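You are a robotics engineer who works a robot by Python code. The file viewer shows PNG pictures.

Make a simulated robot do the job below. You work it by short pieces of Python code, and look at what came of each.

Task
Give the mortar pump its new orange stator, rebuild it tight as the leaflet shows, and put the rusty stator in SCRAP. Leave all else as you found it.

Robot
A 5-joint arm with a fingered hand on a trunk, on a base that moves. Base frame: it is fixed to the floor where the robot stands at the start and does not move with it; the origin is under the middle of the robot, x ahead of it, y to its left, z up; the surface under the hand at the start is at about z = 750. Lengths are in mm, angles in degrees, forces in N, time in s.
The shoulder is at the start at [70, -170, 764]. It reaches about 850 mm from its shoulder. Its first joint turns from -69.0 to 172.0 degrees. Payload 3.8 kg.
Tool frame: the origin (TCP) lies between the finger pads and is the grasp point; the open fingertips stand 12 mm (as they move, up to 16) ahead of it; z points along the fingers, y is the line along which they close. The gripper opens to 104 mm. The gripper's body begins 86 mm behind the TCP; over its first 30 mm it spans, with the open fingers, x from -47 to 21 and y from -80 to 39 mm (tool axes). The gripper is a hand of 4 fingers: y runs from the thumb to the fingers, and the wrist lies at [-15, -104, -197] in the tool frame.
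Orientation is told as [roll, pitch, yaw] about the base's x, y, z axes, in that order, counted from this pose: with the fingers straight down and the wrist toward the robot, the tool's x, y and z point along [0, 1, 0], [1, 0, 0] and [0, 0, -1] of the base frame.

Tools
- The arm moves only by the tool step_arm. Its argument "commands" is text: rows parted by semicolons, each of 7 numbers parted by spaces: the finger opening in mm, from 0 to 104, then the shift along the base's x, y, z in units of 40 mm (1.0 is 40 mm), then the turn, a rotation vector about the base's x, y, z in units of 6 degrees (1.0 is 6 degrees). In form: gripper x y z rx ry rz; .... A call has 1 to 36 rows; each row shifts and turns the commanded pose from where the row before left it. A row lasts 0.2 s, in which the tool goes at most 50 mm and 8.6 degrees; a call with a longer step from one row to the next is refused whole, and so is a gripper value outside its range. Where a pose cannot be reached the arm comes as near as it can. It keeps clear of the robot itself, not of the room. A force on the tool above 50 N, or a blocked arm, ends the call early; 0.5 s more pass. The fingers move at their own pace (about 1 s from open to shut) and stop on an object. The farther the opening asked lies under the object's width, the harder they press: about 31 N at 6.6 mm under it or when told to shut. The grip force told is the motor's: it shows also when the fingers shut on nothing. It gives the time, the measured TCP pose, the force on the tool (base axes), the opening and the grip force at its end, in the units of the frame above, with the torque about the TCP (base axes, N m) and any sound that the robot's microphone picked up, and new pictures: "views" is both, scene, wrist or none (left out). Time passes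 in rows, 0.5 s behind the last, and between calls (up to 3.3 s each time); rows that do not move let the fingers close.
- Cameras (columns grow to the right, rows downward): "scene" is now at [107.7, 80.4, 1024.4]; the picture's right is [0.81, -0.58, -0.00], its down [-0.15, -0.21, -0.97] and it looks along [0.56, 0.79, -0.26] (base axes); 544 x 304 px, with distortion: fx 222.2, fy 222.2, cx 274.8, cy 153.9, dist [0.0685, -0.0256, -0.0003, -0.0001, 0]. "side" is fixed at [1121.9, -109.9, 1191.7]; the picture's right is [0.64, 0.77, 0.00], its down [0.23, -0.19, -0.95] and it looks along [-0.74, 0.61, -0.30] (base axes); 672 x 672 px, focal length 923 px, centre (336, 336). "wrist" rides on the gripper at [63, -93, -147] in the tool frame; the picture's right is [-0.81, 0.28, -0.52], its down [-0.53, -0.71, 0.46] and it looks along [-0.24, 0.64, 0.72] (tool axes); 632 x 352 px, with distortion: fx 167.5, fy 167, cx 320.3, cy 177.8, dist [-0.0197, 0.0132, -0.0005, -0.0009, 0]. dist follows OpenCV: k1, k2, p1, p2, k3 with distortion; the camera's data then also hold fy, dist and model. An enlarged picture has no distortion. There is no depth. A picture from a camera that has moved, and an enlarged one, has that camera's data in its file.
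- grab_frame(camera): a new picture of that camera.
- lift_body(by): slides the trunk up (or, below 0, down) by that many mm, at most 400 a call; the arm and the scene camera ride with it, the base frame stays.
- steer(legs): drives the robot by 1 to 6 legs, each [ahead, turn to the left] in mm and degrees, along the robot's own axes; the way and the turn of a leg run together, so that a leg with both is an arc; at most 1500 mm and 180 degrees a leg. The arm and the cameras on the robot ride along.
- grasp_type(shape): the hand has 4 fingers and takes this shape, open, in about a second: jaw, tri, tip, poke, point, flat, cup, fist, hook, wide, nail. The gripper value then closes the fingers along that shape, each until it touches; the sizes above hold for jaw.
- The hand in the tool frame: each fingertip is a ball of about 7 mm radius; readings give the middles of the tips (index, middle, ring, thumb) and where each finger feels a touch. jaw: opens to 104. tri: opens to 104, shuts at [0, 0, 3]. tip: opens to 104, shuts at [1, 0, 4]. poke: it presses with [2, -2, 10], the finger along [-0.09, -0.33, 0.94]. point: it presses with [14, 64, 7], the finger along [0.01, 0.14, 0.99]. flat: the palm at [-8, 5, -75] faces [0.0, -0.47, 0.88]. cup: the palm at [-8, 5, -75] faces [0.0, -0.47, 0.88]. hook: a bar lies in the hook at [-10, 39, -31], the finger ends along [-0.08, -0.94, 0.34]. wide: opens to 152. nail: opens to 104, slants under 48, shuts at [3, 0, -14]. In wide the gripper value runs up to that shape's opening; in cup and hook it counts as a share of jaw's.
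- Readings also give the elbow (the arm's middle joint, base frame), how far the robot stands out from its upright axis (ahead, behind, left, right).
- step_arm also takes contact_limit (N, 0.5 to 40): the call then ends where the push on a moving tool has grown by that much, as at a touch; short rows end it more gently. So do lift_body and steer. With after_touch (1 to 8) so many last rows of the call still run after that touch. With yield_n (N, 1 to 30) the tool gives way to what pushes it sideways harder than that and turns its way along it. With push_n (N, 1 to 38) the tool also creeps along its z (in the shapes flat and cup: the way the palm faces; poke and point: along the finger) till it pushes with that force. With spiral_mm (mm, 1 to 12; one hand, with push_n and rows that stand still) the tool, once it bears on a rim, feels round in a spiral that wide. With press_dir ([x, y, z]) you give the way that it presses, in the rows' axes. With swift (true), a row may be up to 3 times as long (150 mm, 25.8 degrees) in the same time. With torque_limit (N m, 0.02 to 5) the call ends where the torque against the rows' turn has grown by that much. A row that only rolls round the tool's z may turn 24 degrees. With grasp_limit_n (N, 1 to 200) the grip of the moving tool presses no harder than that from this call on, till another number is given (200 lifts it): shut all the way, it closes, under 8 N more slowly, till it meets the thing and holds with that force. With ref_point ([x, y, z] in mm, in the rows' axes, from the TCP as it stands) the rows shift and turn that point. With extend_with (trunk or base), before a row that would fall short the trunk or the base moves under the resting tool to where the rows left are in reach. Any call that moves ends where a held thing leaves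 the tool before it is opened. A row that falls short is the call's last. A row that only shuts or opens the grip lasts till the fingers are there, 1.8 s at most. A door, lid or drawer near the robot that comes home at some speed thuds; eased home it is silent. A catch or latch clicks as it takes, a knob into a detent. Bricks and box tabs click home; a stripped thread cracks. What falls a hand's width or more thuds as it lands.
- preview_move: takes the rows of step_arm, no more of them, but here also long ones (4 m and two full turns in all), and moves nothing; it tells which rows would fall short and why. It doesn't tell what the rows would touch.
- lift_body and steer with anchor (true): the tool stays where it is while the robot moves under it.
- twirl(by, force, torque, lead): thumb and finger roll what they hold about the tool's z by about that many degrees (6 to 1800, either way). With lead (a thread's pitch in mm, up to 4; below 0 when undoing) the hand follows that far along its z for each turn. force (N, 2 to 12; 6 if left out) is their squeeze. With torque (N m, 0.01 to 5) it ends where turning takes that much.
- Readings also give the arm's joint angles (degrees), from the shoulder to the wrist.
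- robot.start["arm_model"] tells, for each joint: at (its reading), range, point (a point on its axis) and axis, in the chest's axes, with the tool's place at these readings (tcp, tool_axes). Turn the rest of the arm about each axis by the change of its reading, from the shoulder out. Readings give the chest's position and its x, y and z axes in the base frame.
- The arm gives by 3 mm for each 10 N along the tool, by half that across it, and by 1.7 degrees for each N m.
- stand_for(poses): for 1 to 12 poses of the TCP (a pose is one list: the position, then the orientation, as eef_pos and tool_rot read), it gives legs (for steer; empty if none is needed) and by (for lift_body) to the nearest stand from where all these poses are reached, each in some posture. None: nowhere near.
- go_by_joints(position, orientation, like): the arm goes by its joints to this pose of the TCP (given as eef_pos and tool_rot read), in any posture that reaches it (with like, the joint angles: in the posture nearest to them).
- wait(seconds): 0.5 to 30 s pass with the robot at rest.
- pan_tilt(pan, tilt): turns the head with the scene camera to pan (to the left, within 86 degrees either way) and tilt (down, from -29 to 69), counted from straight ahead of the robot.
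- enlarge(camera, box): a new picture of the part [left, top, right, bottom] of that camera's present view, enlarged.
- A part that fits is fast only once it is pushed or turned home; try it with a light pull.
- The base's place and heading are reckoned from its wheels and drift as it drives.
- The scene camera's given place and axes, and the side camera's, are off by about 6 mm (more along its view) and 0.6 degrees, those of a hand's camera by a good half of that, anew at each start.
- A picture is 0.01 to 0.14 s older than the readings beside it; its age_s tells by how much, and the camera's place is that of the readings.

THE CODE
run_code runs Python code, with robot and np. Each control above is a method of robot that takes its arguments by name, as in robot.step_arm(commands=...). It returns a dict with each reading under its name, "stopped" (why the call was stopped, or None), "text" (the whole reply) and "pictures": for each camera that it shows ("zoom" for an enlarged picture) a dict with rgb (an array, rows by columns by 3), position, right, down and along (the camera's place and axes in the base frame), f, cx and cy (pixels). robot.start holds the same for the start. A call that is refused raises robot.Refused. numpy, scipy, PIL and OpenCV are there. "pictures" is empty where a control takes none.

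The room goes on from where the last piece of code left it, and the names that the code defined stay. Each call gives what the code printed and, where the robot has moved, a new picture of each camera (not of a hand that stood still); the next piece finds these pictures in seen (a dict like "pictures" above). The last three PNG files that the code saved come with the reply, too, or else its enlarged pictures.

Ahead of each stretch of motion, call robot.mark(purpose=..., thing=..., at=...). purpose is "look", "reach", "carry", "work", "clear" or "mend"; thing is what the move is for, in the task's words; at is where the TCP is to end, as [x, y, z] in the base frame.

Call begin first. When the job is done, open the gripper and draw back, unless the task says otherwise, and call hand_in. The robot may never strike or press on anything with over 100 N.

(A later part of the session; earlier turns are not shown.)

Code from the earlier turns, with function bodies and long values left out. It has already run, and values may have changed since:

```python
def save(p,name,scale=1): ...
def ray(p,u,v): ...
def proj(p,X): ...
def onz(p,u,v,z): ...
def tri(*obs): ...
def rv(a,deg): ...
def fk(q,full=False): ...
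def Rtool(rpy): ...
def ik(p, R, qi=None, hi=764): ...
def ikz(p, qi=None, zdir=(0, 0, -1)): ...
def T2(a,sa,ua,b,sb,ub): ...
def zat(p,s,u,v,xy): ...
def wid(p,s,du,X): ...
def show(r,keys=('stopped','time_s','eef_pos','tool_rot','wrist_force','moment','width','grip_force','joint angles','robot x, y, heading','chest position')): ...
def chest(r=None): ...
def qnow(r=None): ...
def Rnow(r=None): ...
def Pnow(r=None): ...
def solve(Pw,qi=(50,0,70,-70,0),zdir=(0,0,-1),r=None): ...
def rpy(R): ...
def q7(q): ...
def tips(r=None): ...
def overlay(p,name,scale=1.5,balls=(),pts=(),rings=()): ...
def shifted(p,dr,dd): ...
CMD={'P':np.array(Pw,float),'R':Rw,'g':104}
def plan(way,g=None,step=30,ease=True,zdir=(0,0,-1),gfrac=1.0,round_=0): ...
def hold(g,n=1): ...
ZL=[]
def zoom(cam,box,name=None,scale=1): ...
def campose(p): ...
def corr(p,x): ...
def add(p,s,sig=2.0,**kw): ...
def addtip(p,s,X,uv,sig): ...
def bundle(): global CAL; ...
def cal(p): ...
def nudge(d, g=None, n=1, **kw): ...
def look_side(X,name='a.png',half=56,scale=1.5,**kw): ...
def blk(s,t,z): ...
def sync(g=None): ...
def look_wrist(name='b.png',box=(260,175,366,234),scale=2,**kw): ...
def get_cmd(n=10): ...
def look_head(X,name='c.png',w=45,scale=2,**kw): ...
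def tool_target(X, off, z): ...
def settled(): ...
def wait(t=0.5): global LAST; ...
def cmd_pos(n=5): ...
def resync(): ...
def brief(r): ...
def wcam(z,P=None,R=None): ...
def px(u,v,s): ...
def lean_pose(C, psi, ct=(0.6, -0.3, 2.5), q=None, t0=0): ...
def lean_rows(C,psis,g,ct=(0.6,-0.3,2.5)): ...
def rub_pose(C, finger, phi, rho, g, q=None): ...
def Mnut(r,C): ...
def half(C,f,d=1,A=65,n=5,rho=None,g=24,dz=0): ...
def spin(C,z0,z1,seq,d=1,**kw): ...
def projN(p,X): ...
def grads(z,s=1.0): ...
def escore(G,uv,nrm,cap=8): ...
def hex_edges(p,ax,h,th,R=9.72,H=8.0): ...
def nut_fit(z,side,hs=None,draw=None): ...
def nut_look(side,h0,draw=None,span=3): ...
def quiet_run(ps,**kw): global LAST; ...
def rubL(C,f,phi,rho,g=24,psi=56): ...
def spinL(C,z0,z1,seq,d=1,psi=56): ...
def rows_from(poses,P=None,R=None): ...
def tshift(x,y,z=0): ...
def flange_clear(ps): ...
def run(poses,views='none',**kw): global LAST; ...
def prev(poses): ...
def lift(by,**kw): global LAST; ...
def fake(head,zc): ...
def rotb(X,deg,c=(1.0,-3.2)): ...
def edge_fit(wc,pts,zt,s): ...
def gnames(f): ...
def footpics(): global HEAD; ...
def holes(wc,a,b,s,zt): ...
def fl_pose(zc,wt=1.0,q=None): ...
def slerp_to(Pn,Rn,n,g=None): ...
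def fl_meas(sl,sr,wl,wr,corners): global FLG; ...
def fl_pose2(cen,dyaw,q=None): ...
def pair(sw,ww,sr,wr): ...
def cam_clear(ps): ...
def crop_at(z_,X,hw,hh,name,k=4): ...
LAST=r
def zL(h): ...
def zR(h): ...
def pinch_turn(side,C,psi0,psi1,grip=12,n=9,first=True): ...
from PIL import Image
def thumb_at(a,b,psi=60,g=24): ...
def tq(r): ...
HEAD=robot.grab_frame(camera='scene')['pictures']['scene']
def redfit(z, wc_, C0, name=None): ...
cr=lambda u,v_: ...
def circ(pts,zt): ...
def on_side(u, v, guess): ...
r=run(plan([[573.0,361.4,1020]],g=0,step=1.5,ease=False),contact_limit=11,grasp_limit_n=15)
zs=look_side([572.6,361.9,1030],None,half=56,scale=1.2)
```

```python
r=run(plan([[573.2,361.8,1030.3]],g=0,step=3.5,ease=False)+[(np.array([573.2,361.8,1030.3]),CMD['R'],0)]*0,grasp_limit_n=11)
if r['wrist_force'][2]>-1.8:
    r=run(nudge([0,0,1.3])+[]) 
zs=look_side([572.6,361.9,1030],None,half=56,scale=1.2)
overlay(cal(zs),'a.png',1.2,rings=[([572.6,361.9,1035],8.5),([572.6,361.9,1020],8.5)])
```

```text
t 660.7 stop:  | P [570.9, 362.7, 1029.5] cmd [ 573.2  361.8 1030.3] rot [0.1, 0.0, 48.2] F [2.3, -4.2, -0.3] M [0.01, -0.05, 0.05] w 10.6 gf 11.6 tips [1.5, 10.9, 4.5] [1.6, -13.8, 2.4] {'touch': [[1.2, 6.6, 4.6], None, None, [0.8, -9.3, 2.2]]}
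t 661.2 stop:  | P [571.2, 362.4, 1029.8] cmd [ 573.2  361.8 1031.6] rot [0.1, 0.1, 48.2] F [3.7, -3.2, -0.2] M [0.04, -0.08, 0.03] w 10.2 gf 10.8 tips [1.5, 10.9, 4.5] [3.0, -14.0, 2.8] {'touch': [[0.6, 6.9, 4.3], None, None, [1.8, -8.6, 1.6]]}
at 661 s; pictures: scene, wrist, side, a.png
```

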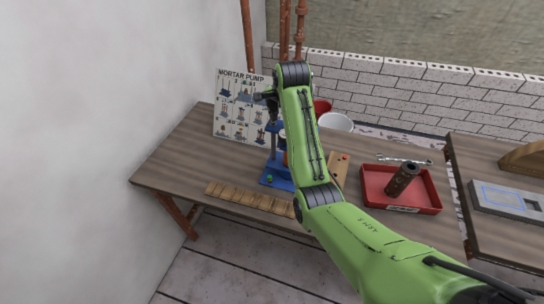

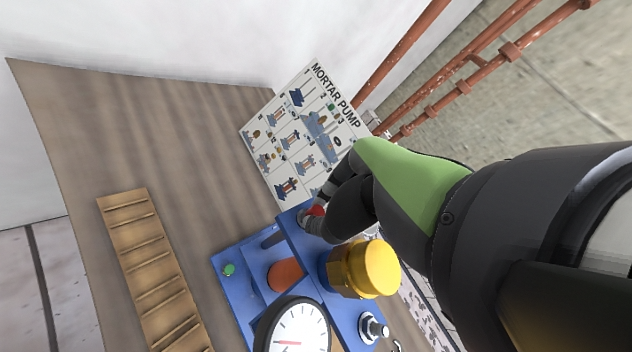

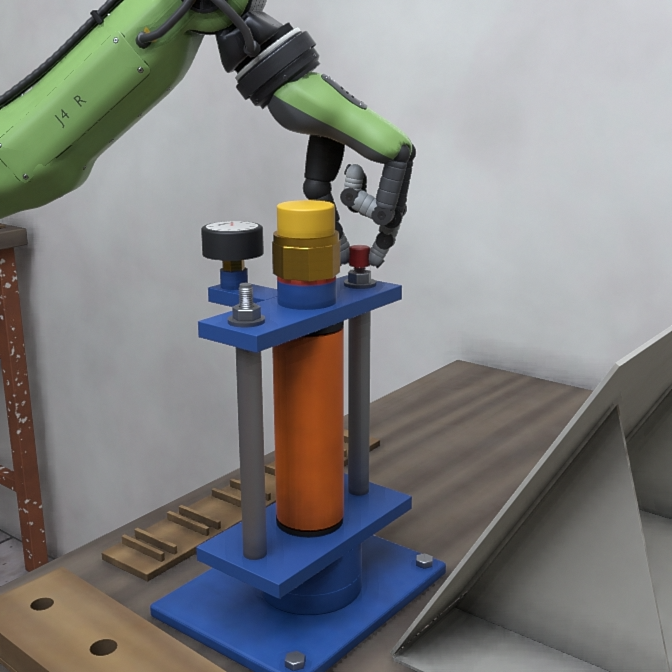

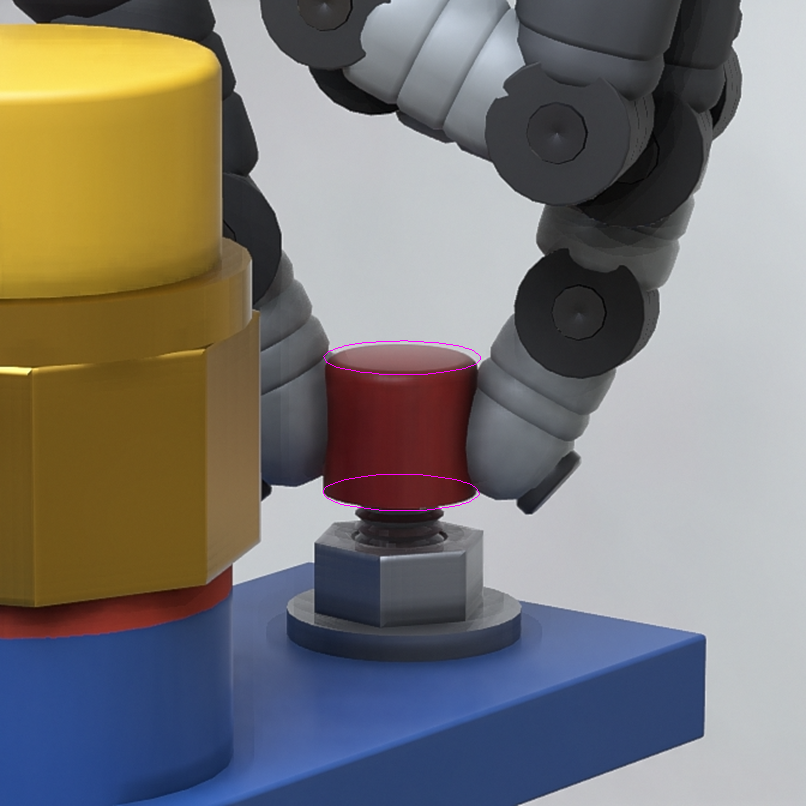

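```python
p_=nudge([0.6,-0.6,2.2]); r=run(p_*3)
zs=look_side([572.6,361.9,1030],None,half=56,scale=1.2)
overlay(cal(zs),'a.png',1.2,rings=[([572.6,361.9,1035],8.5),([572.6,361.9,1020],8.5)])
```

```text
t 661.8 stop:  | P [572.4, 361.8, 1030.3] cmd [ 573.8  361.2 1033.8] rot [0.1, 0.2, 48.0] F [1.5, -2.0, -4.2] M [0.04, -0.02, -0.01] w 9.5 gf 11.3 tips [1.5, 10.9, 4.5] [3.0, -14.0, 2.8] {'mean force': [1.6, -1.97, -2.61], 'touch': [[0.8, 7.1, 4.6], None, None, [1.8, -9.5, 1.8]]}
at 662 s; pictures: scene, wrist, side, a.png
```

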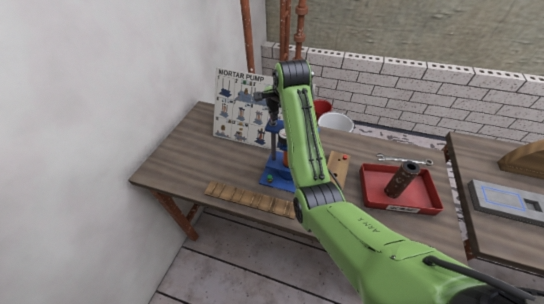

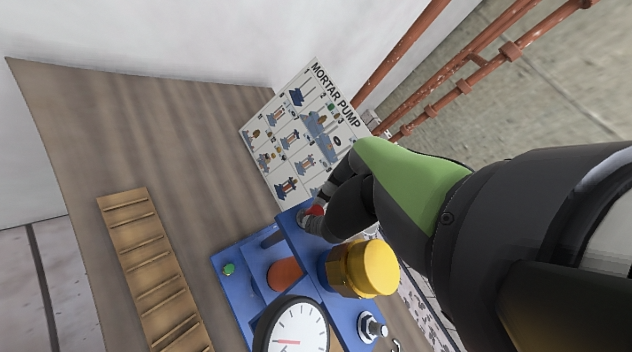

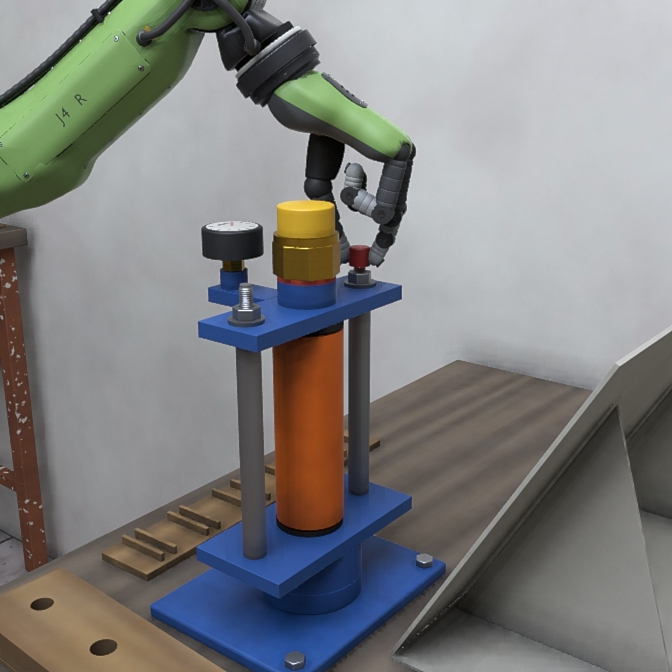

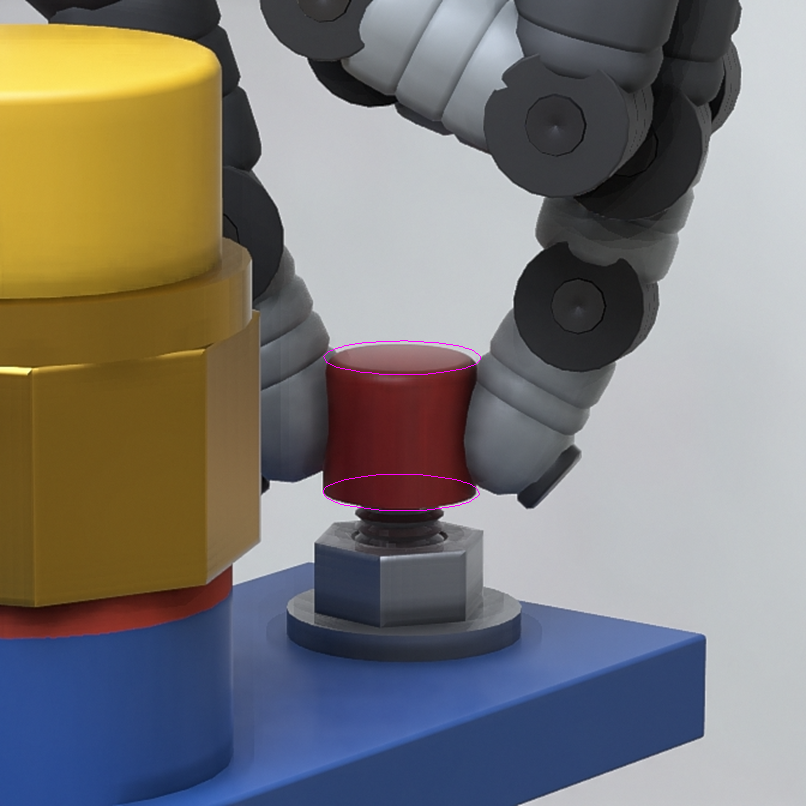

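```python
robot.mark(purpose='clear',thing='red cap on the left rod',at=[573,362,1096])
run(hold(28,1))
ps=plan([[573.2,361.6,1097],[590,298,1102],[645,188,1073],[748,130,935],[753.0,129.1,812]],g=28,step=38,round_=22)
print(len(ps),min(cam_clear(ps)),LAST['fingertips'][0],LAST['fingertips'][3])
if LAST['fingertips'][0][1]>17 and prev(ps):
    robot.mark(purpose='reach',thing='red cap for the right rod',at=[753,129,792])
    run(ps)
    zw=look_wrist(None,[260,175,366,264]); wc=wcam(zw,CMD['P'],CMD['R'])
    overlay(wc,'b.png',1.5,rings=[([753.5,129,795.5],8.5),([753.5,129,781],8.5)])
    Image.fromarray(zw['rgb'][100:220,240:360]).resize((960,960),Image.LANCZOS).save('a.png')
```

```text
t 664.0 stop:  | P [572.1, 361.8, 1029.8] cmd [ 573.8  361.2 1033.8] rot [0.1, 0.1, 48.0] F [0.2, -0.1, 0.0] M [-0.01, -0.03, 0.0] w 29.0 gf 0.0 tips [0.0, 22.4, 3.6] [-0.1, -21.7, 2.3] {'mean force': [0.06, -0.2, -0.39]}
20 44 [0.0, 22.4, 3.6] [-0.1, -21.7, 2.3]
every row is in reach
t 668.4 stop:  | P [751.5, 130.6, 810.5] cmd [753.  129.1 812. ] rot [0.1, 0.2, 6.2] F [0.3, -0.5, -0.7] M [0.0, -0.01, 0.04] w 29.3 gf 0.1 tips [0.0, 22.4, 3.6] [-0.1, -21.7, 2.3] {}
at 668 s; pictures: scene, wrist, side, b.png, a.png
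```

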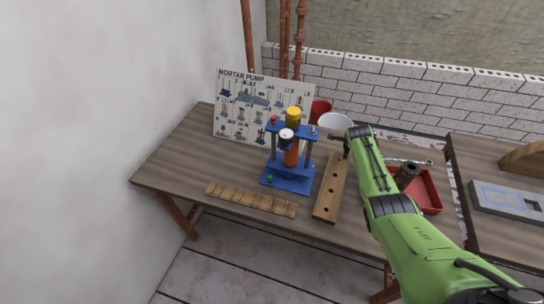

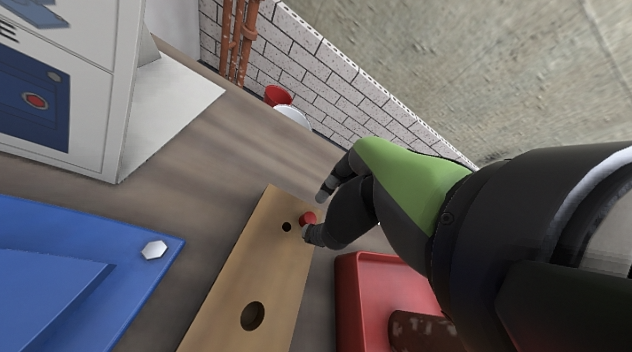

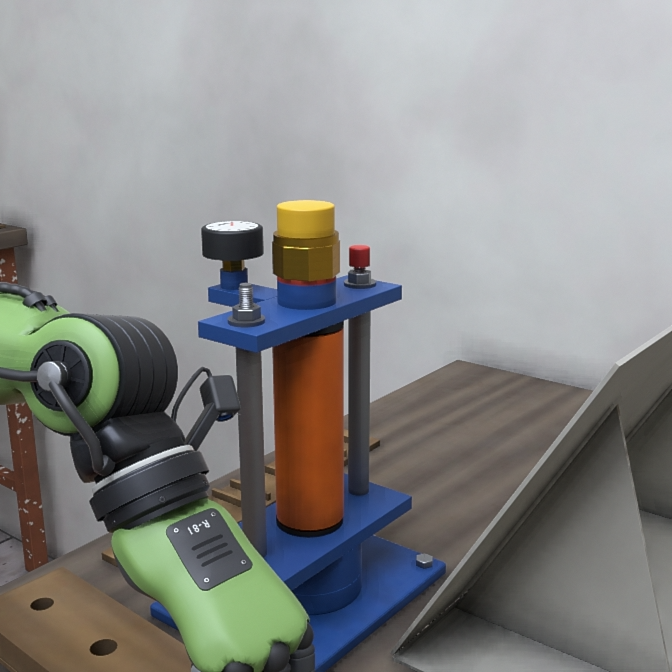

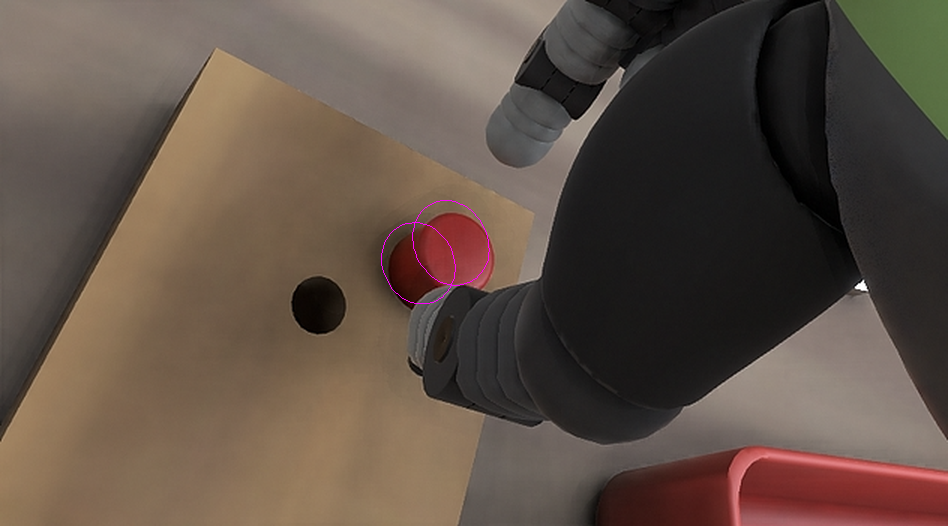

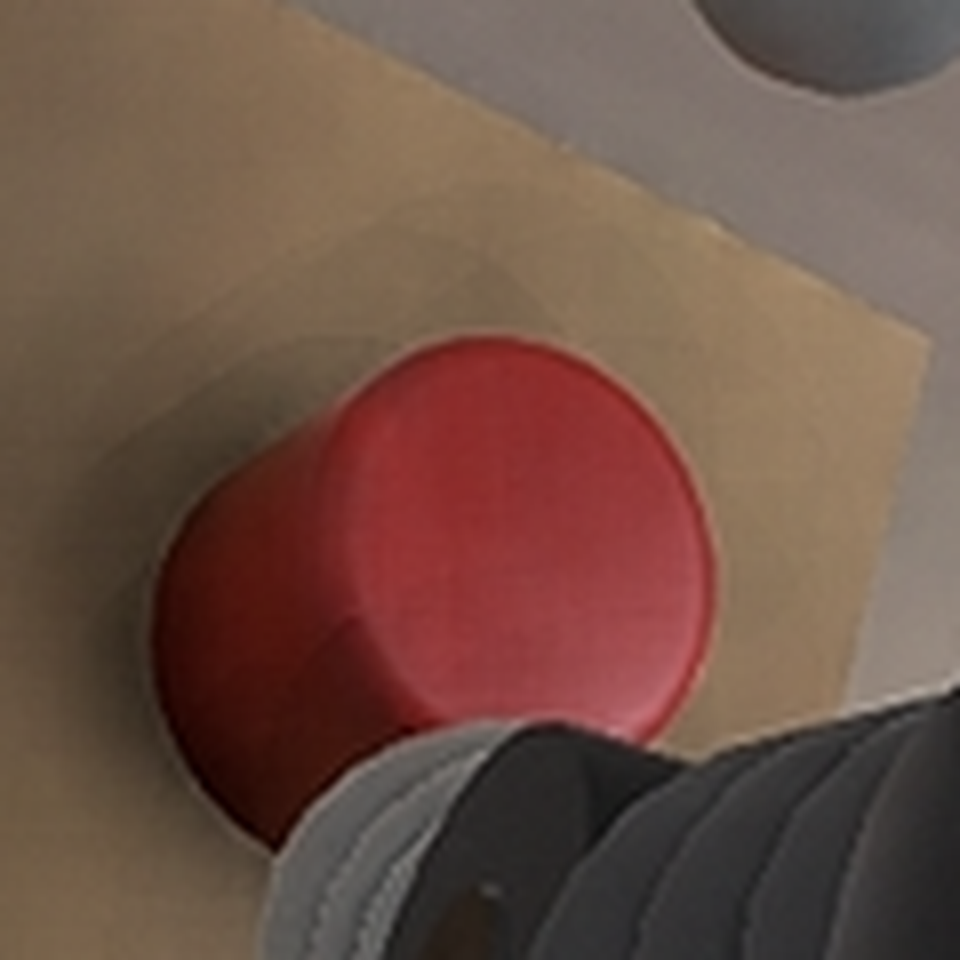

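```python
top=[cr(*p_) for p_ in [(400,365),(490,335),(600,360),(680,445),(718,570),(695,690),(660,742)]]
bot=[cr(*p_) for p_ in [(215,485),(170,545),(150,630),(175,735),(230,815),(270,850)]]
ct_,rt_=circ(top,796.5); cb_,rb_=circ(bot,782.5); print(ct_,rt_,cb_,rb_)
T_=(ct_+cb_)/2+[0.4,0.0]; print(T_)
if np.linalg.norm(T_-[753,129])<4.5:
    r=run(plan([[T_[0],T_[1],804],[T_[0],T_[1],793.2]],g=27,step=9,ease=False),contact_limit=5)
    if not r['stopped']:
        run(hold(0,1),grasp_limit_n=12)
        for _ in range(2):
            if LAST['grip_force']>10: break
            run(hold(0,2))
    zw=look_wrist('b.png',[285,185,345,235],1.5)
```

```text
[751.8 127.1] 8.27 [751.8 127.2] 8.42
[752.2 127.2]
t 669.5 stop:  | P [750.8, 127.6, 794.1] cmd [752.2 127.2 793.2] rot [-0.1, 0.1, 7.1] F [-0.7, -0.6, 0.3] M [0.03, 0.01, 0.0] w 28.8 gf 0.1 tips [-0.5, 20.4, 4.1] [-0.1, -21.3, 3.7] {}
t 671.2 stop:  | P [750.7, 127.3, 794.2] cmd [752.2 127.2 793.2] rot [-0.1, 0.1, 7.0] F [-0.3, 0.0, 0.0] M [-0.01, 0.0, 0.02] w 15.1 gf 11.6 tips [1.5, 12.1, 3.0] [-0.1, -14.1, 2.2] {'mean force': [-0.09, 0.11, 0.13], 'touch': [[1.7, 8.0, 3.2], None, None, [0.2, -8.8, 1.5]]}
at 671 s; pictures: scene, wrist, side, b.png
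```

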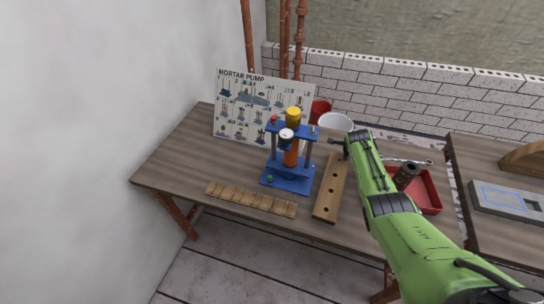

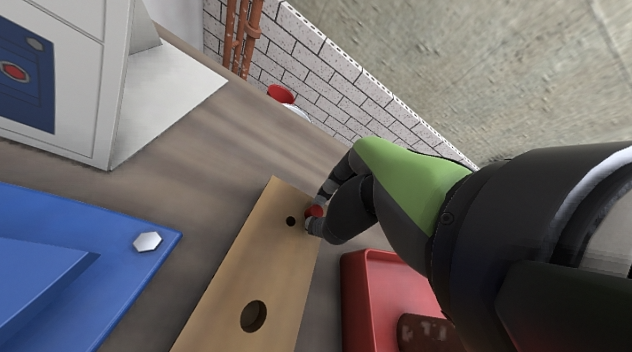

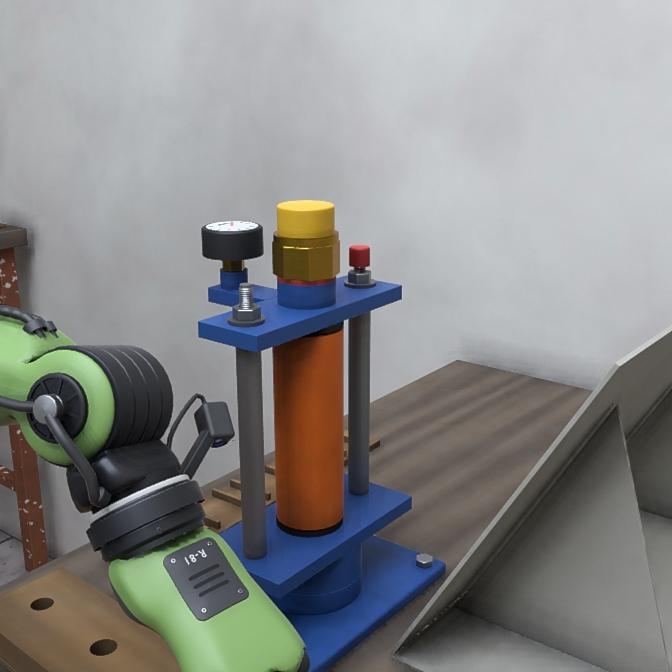

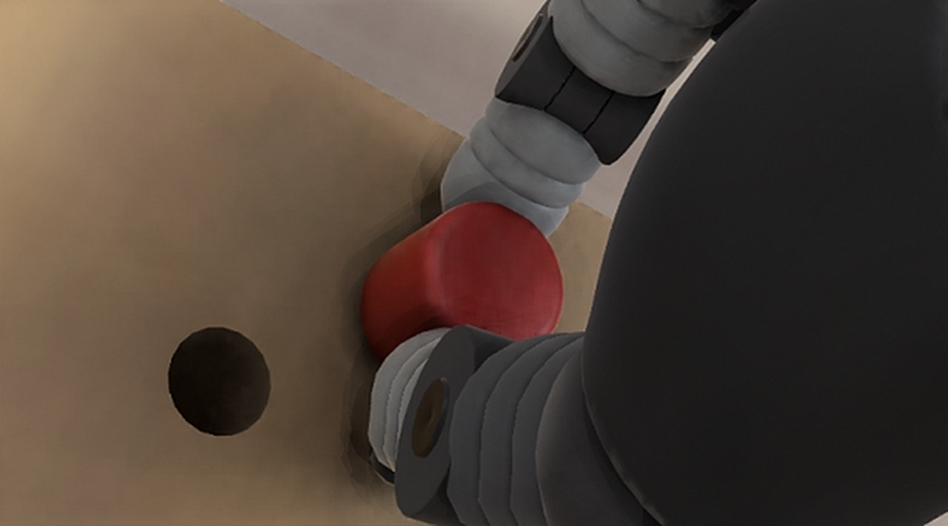

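```python
robot.mark(purpose='carry',thing='red cap for the right rod',at=[601.8,235,1031])
ps=plan([[751,127,830],[740,130,930],[634,178,1050],[601.8,235,1060],[601.8,235,1048]],g=0,step=36,round_=20)
print(len(ps),min(cam_clear(ps)),[p_[0].round(0).tolist() for p_ in ps[-8:]])
if min(cam_clear(ps))>=30 and prev(ps):
    run(ps)
    zs=look_side([601.1,235,1034],None,half=56,scale=1.2)
    zw=look_wrist(None,[285,185,345,235],1.5)
    wc=wcam(zw,CMD['P'],CMD['R']); cs=cal(zs)
    overlay(wc,'b.png',1.5,rings=[([601.8,235,1035.5],8.5),([601.8,235,1050],8.5),([601.8,235,1015.6],5.5),([601.8,235,1007],13)])
    overlay(cs,'a.png',1.2)
```

```text
15 43 [[694.0, 151.0, 982.0], [669.0, 162.0, 1010.0], [646.0, 172.0, 1036.0], [628.0, 189.0, 1051.0], [616.0, 209.0, 1055.0], [608.0, 224.0, 1058.0], [602.0, 234.0, 1058.0], [602.0, 235.0, 1048.0]]
every row is in reach
t 674.6 stop:  | P [601.1, 235.7, 1047.7] cmd [ 601.8  235.  1048. ] rot [0.1, 0.2, 26.3] F [0.4, 0.3, 0.0] M [-0.02, 0.01, 0.0] w 15.1 gf 11.8 tips [1.5, 12.1, 3.0] [0.9, -13.9, 2.4] {'touch': [[0.8, 7.3, 3.0], None, None, [-0.3, -8.3, 1.6]]}
at 675 s; pictures: scene, wrist, side, b.png, a.png
```

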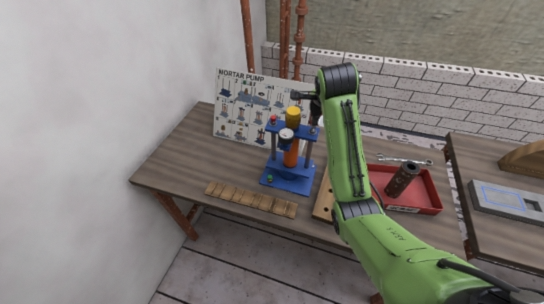

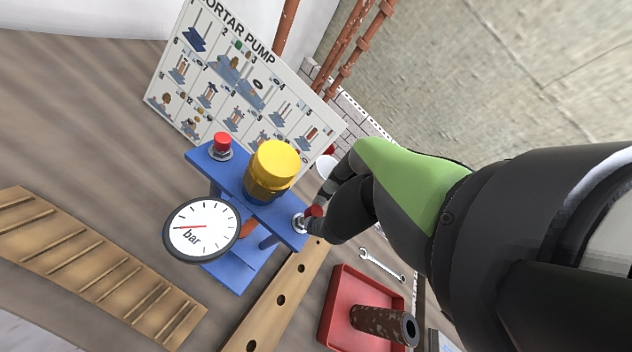

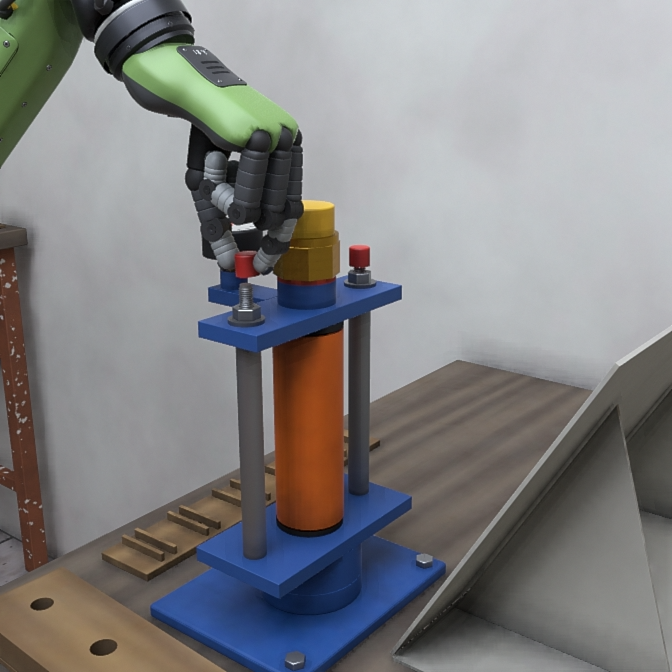

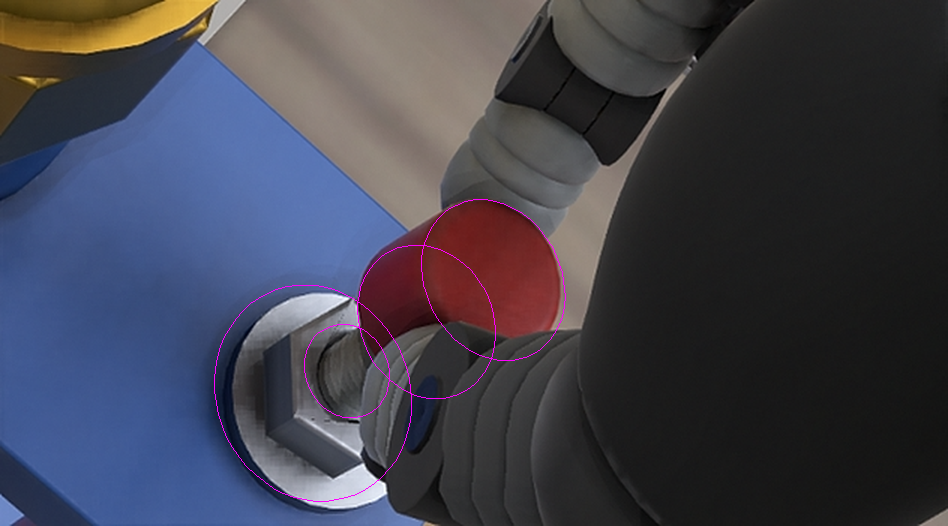

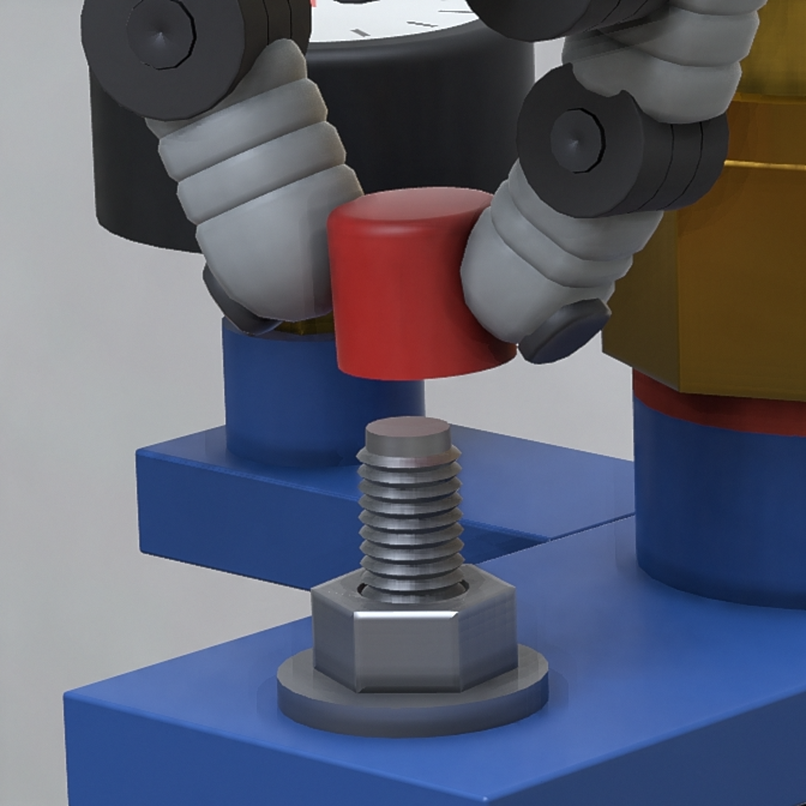

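```python
hole=onz(wc,*px(347+12,371+2,1.5),1015.6); ring=onz(wc,*px(347,371,1.5),1015.6); print(hole,ring,hole-ring)
print('washer',edge_fit(wc,[(325,293),(280,305),(248,340),(233,395),(248,450),(285,490),(330,509),(370,508)],1007.2,1.5))
for zt in (1035,1036): print('cap bottom',zt,edge_fit(wc,[(380,256),(365,278),(358,308),(362,338),(372,358)],zt,1.5))
for zt in (1049,1050): print('cap top',zt,edge_fit(wc,[(450,207),(485,199),(525,215),(552,250),(562,295),(556,328)],zt,1.5))
print('nut hole',edge_fit(wc,[(345,328),(327,342),(317,372),(324,400),(345,419)],1015.6,1.5))
print(cs['right'],cs['along'])
```

```text
[ 602.8  233.9 1015.6] [ 601.7  235.  1015.6] [ 1.1 -1.1  0. ]
washer (array([603.1, 232.7]), np.float64(13.130587417511515))
cap bottom 1035 (array([602.5, 234.8]), np.float64(8.840853059919132))
cap bottom 1036 (array([601.8, 234.9]), np.float64(8.786902093673557))
cap top 1049 (array([602.5, 235.1]), np.float64(8.51334609331477))
cap top 1050 (array([601.7, 235.2]), np.float64(8.45654057689475))
nut hole (array([602.9, 233.5]), np.float64(5.7893009578649055))
[ 0.6  0.8 -0. ] [-0.7  0.6 -0.3]
at 675 s; pictures: none, as the robot has not moved
```

```python
robot.mark(purpose='work',thing='red cap onto the right rod',at=[601.5,233,1028])
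r=run(plan([[601.5,233.0,1045],[601.5,233.0,1031]],g=0,step=2.8,ease=False),contact_limit=4)
zs=look_side([601.1,235,1030],None,half=56,scale=1.2)
overlay(cal(zs),'a.png',1.2,rings=[([601.1,235,1035],8.5),([601.1,235,1020],8.5)])
overlay(cal(ZL[1]),'b.png',1.2,rings=[([601.1,235,1035],8.5),([601.1,235,1020],8.5)])
```

```text
t 676.3 stop:  | P [600.5, 233.1, 1033.0] cmd [ 601.5  233.  1031. ] rot [0.2, 0.0, 26.1] F [1.7, 0.2, 2.4] M [0.0, 0.04, 0.02] w 15.3 gf 11.4 tips [1.5, 12.1, 3.0] [0.0, -13.0, 2.3] {'touch': [[0.8, 9.4, 2.8], None, None, [1.0, -7.8, 0.8]]}
at 676 s; pictures: scene, wrist, side, a.png, b.png
```

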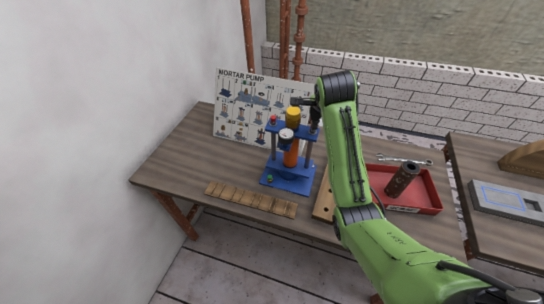

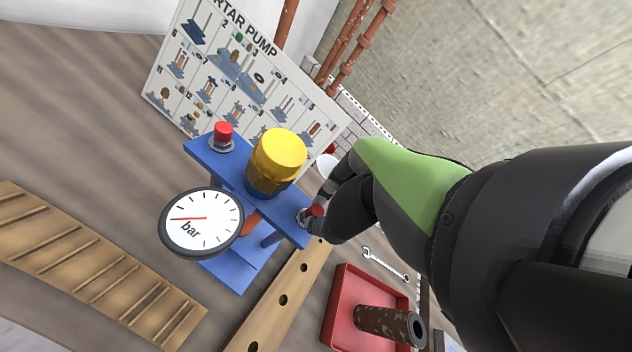

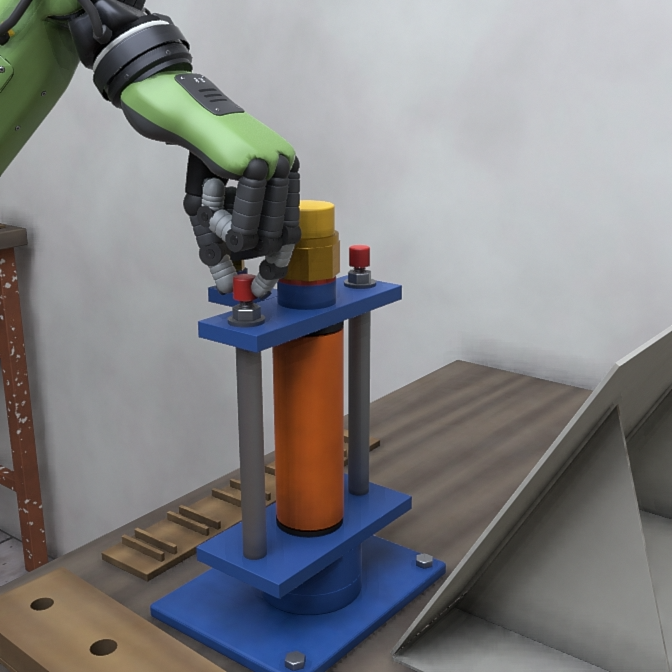

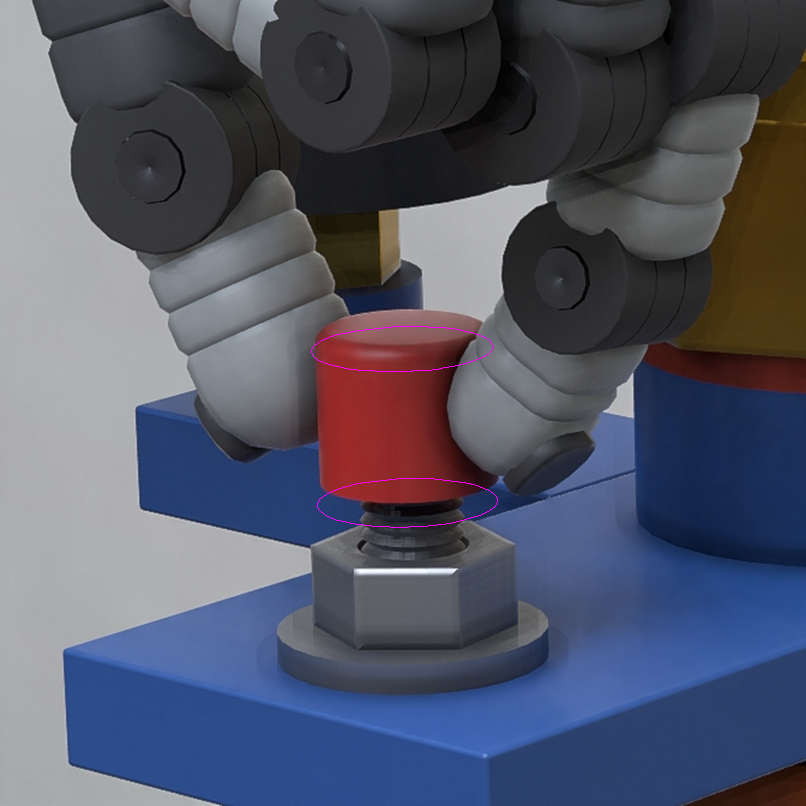

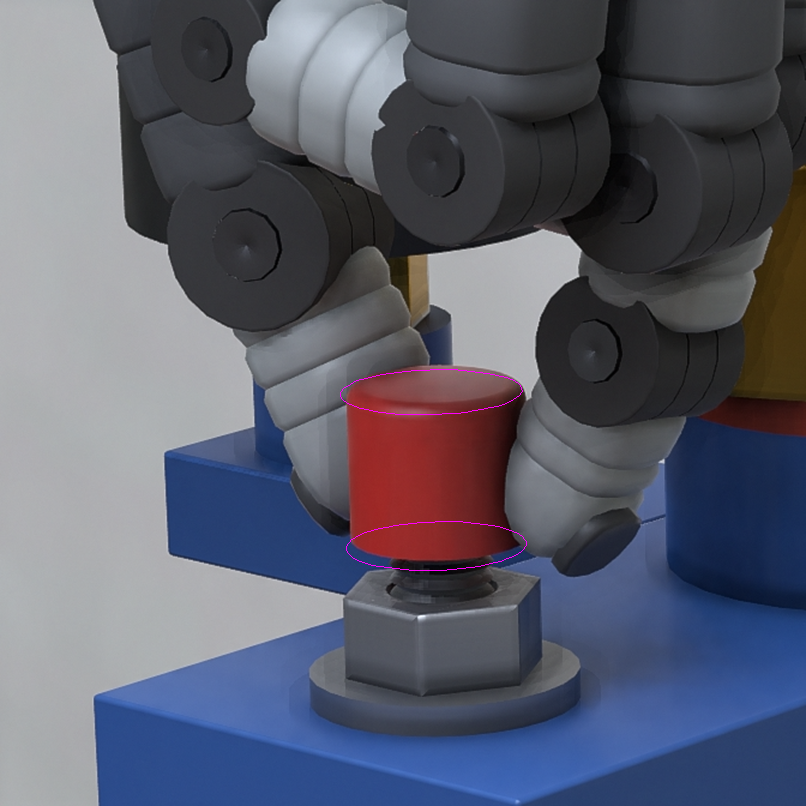

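```python
r=run(plan([[602.2,233.1,1029],[602.2,233.1,1022.5]],g=0,step=1.7,ease=False),contact_limit=14,grasp_limit_n=14)
print(r.get('heard'))
zs=look_side([601.1,235,1030],None,half=56,scale=1.2)
overlay(cal(zs),'a.png',1.2,rings=[([601.1,235,1035],8.5),([601.1,235,1020],8.5)])
```

```text
t 677.9 stop:  | P [599.9, 234.0, 1029.9] cmd [ 602.2  233.1 1022.5] rot [0.3, -0.5, 26.2] F [0.2, -0.9, 12.3] M [0.0, -0.04, 0.0] w 15.1 gf 14.2 tips [1.5, 12.1, 3.0] [-0.5, -12.1, 1.6] {'touch': [[0.1, 8.4, 4.4], None, None, [1.5, -7.6, 1.1]], 'heard': 'snap'}
snap
at 678 s; pictures: scene, wrist, side, a.png
```

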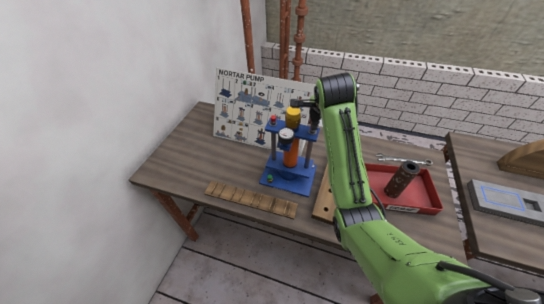

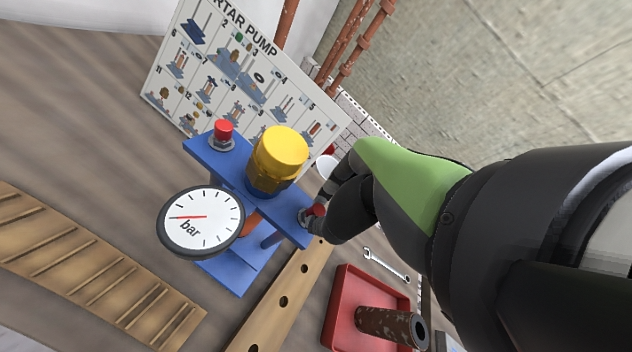

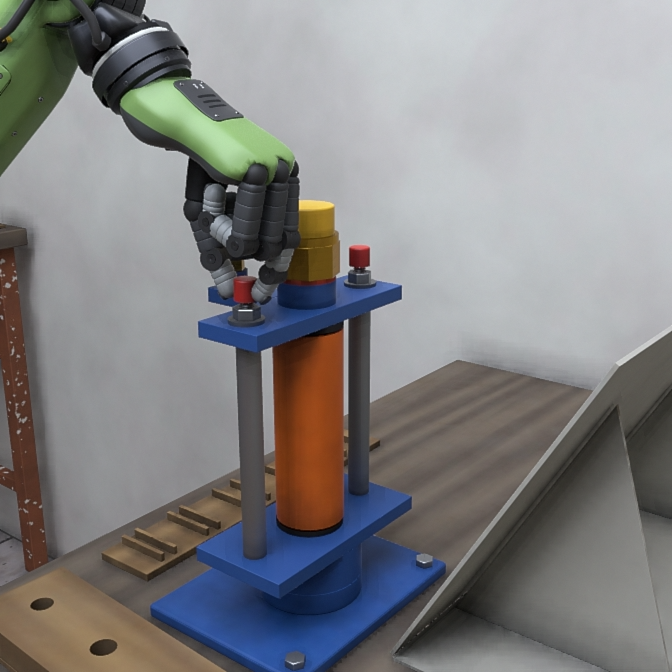

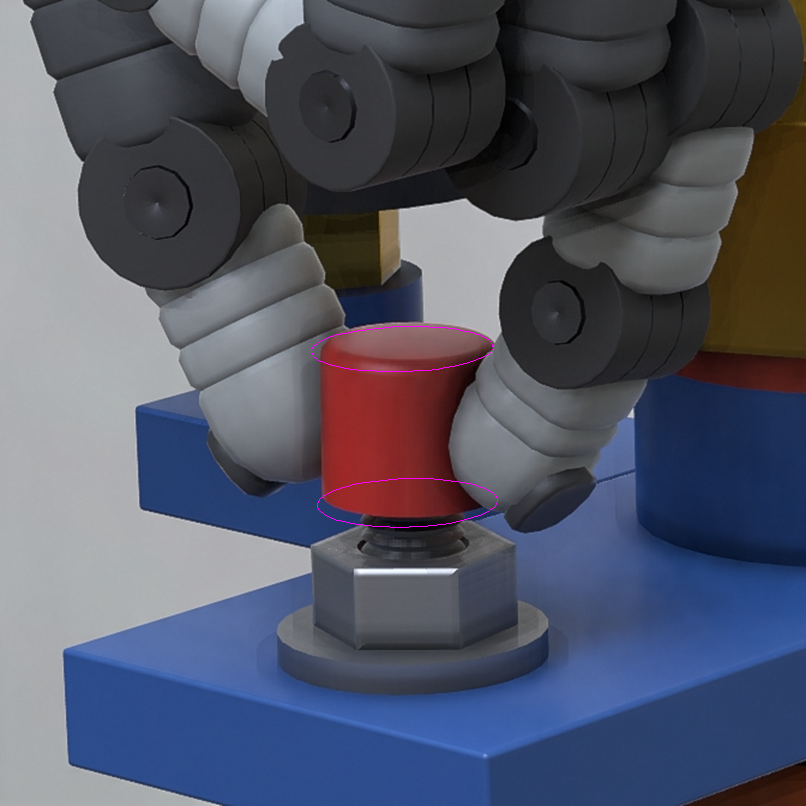

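```python
p_=plan([[602.0,233.3,1034.5]],g=0,step=4,ease=False)
r=run(p_+[p_[-1]]*2,grasp_limit_n=11)
zs=look_side([601.1,235,1030],None,half=56,scale=1.2)
overlay(cal(zs),'a.png',1.2,rings=[([601.1,235,1035],8.5),([601.1,235,1020],8.5)])
```

```text
t 679.1 stop:  | P [600.8, 233.3, 1031.9] cmd [ 602.   233.3 1034.5] rot [0.0, 0.3, 26.2] F [-0.1, -0.1, -5.3] M [0.03, -0.01, 0.0] w 14.3 gf 11.1 tips [1.5, 12.1, 3.0] [1.3, -13.0, 1.7] {'mean force': [-0.18, -0.05, -5.15], 'touch': [[0.6, 8.8, 1.7], None, None, [0.9, -8.3, 1.2]]}
at 679 s; pictures: scene, wrist, side, a.png
```

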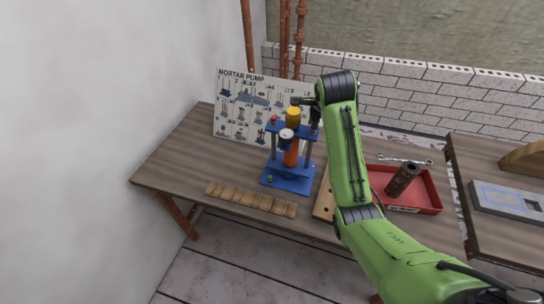

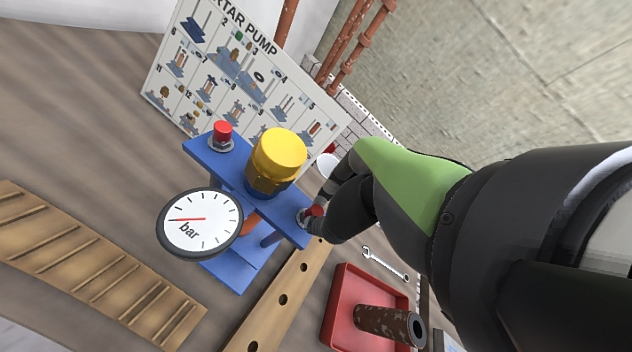

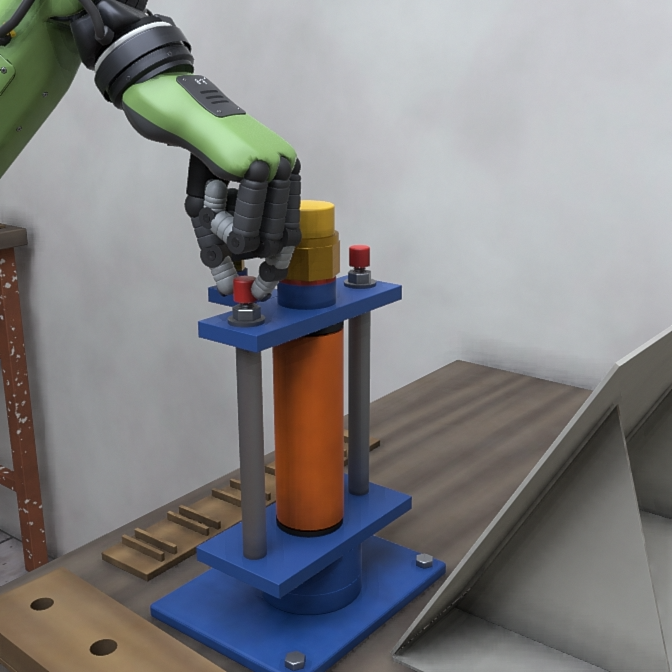

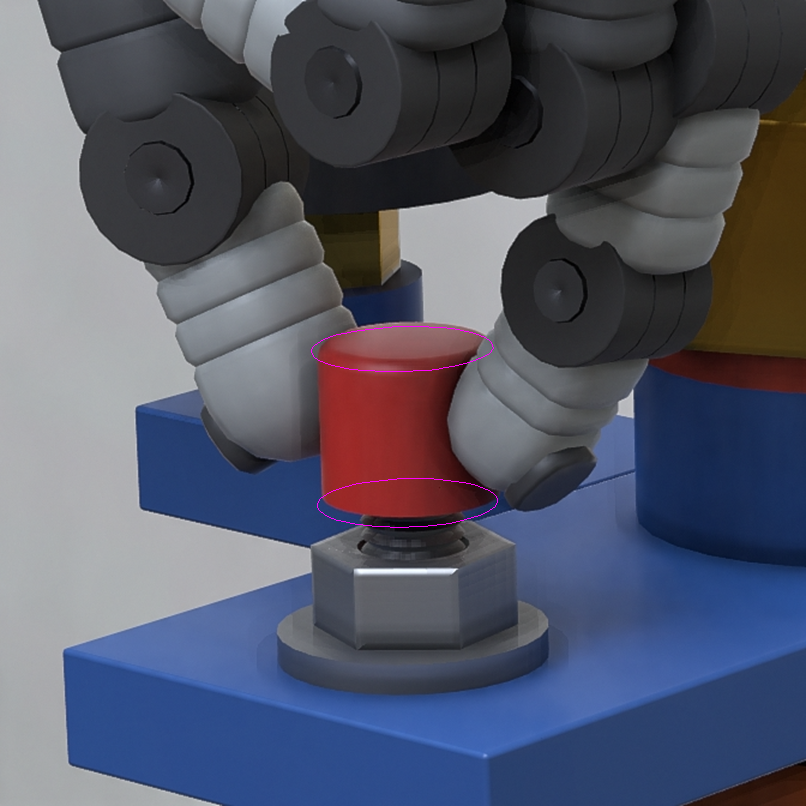

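```python
robot.mark(purpose='clear',thing='mortar pump',at=[540,20,1020])
run([(CMD['P']-[0,0,2],CMD['R'],30)]*2)
if LAST['fingertips'][0][1]<17: run(hold(30,2))
ps=plan([[602,232,1064],[596,170,1062],[540,20,1020]],g=30,step=34,round_=18)
ps=[(P_,R_,30 if P_[1]>185 else min(104,30+(185-P_[1])*0.8)) for P_,R_,g_ in ps]
print([(p_[0].round(0).tolist(),round(p_[2])) for p_ in ps])
if prev(ps): run(ps)
zs=look_side([586,298,1020],'a.png',half=112,scale=1.3)
zs2=look_side([586,298,860],'b.png',half=112,scale=1.3)
HEAD=robot.grab_frame(camera='scene')['pictures']['scene']; HEAD['cam']='scene'
zh=look_head([586,298,930],'c.png',w=85,scale=2)
```

```text
t 680.0 stop:  | P [600.4, 234.5, 1032.3] cmd [ 602.   233.3 1032.5] rot [0.1, 0.1, 26.1] F [-0.1, 0.2, -0.1] M [0.01, -0.03, -0.01] w 24.8 gf 0.0 tips [0.3, 19.5, 4.7] [1.0, -19.4, 2.2] {}
Traceback (most recent call last):
  File "code241", line 4, in <module>
    ps=plan([[602,232,1064],[596,170,1062],[540,20,1020]],g=30,step=34,round_=18)
  File "code17", line 32, in plan
    if e>0.5: raise Exception(f'unreachable {Pn} {q} {e}')
              ^^^^^^^^^^^^^^^^^^^^^^^^^^^^^^^^^^^^^^^^^^^^
Exception: unreachable [ 576.5  117.8 1047.4] [  24.4   22.4  121.9 -115.    34. ] 9.441293443732233
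at 680 s; pictures: scene, wrist, side
```

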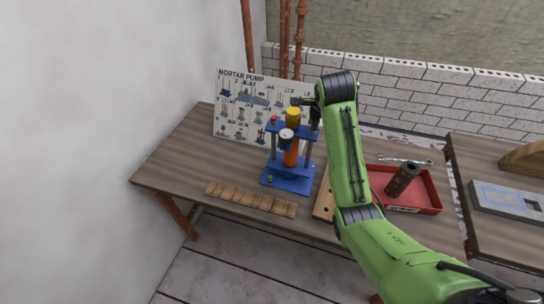

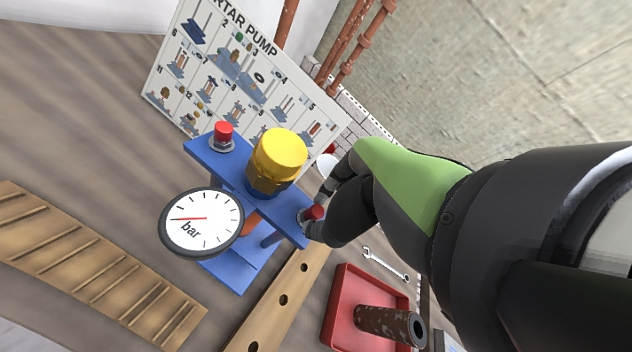

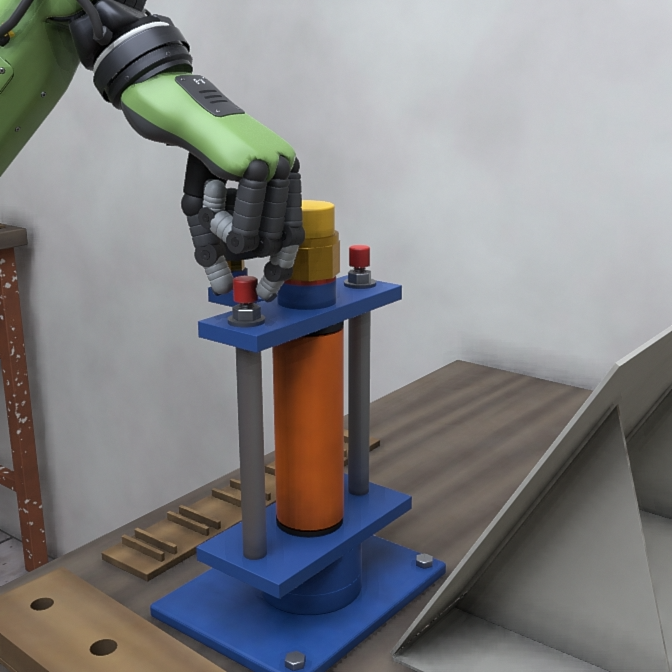

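```python
robot.mark(purpose='clear',thing='mortar pump',at=[650,60,1005])
ps=plan([[602,232,1062],[618,175,1056],[650,60,1005]],g=30,step=32,round_=18)
ps=[(P_,R_,30 if P_[1]>190 else min(104,30+(190-P_[1])*0.8)) for P_,R_,g_ in ps]
print([(p_[0].round(0).tolist(),round(p_[2])) for p_ in ps],min(cam_clear(ps)))
if prev(ps): run(ps)
zs=look_side([586,298,1020],'a.png',half=112,scale=1.3)
zs2=look_side([586,298,860],'b.png',half=112,scale=1.3)
HEAD=robot.grab_frame(camera='scene')['pictures']['scene']; HEAD['cam']='scene'
zh=look_head([586,298,930],'c.png',w=85,scale=2)
```

```text
[([602.0, 233.0, 1042.0], 30), ([603.0, 229.0, 1058.0], 30), ([610.0, 204.0, 1059.0], 30), ([619.0, 171.0, 1054.0], 45), ([629.0, 137.0, 1039.0], 72), ([637.0, 106.0, 1026.0], 97), ([644.0, 83.0, 1015.0], 104), ([648.0, 69.0, 1009.0], 104), ([650.0, 60.0, 1005.0], 104)] 160
every row is in reach
t 682.3 stop:  | P [646.9, 61.4, 1003.7] cmd [ 650.   60. 1005.] rot [0.1, 0.3, -16.3] F [0.0, 0.3, 0.1] M [0.0, -0.03, 0.0] w 104.0 gf 0.1 tips [1.0, 59.2, 2.1] [-0.1, -59.1, 1.8] {}
at 682 s; pictures: scene, wrist, side, a.png, b.png, c.png
```

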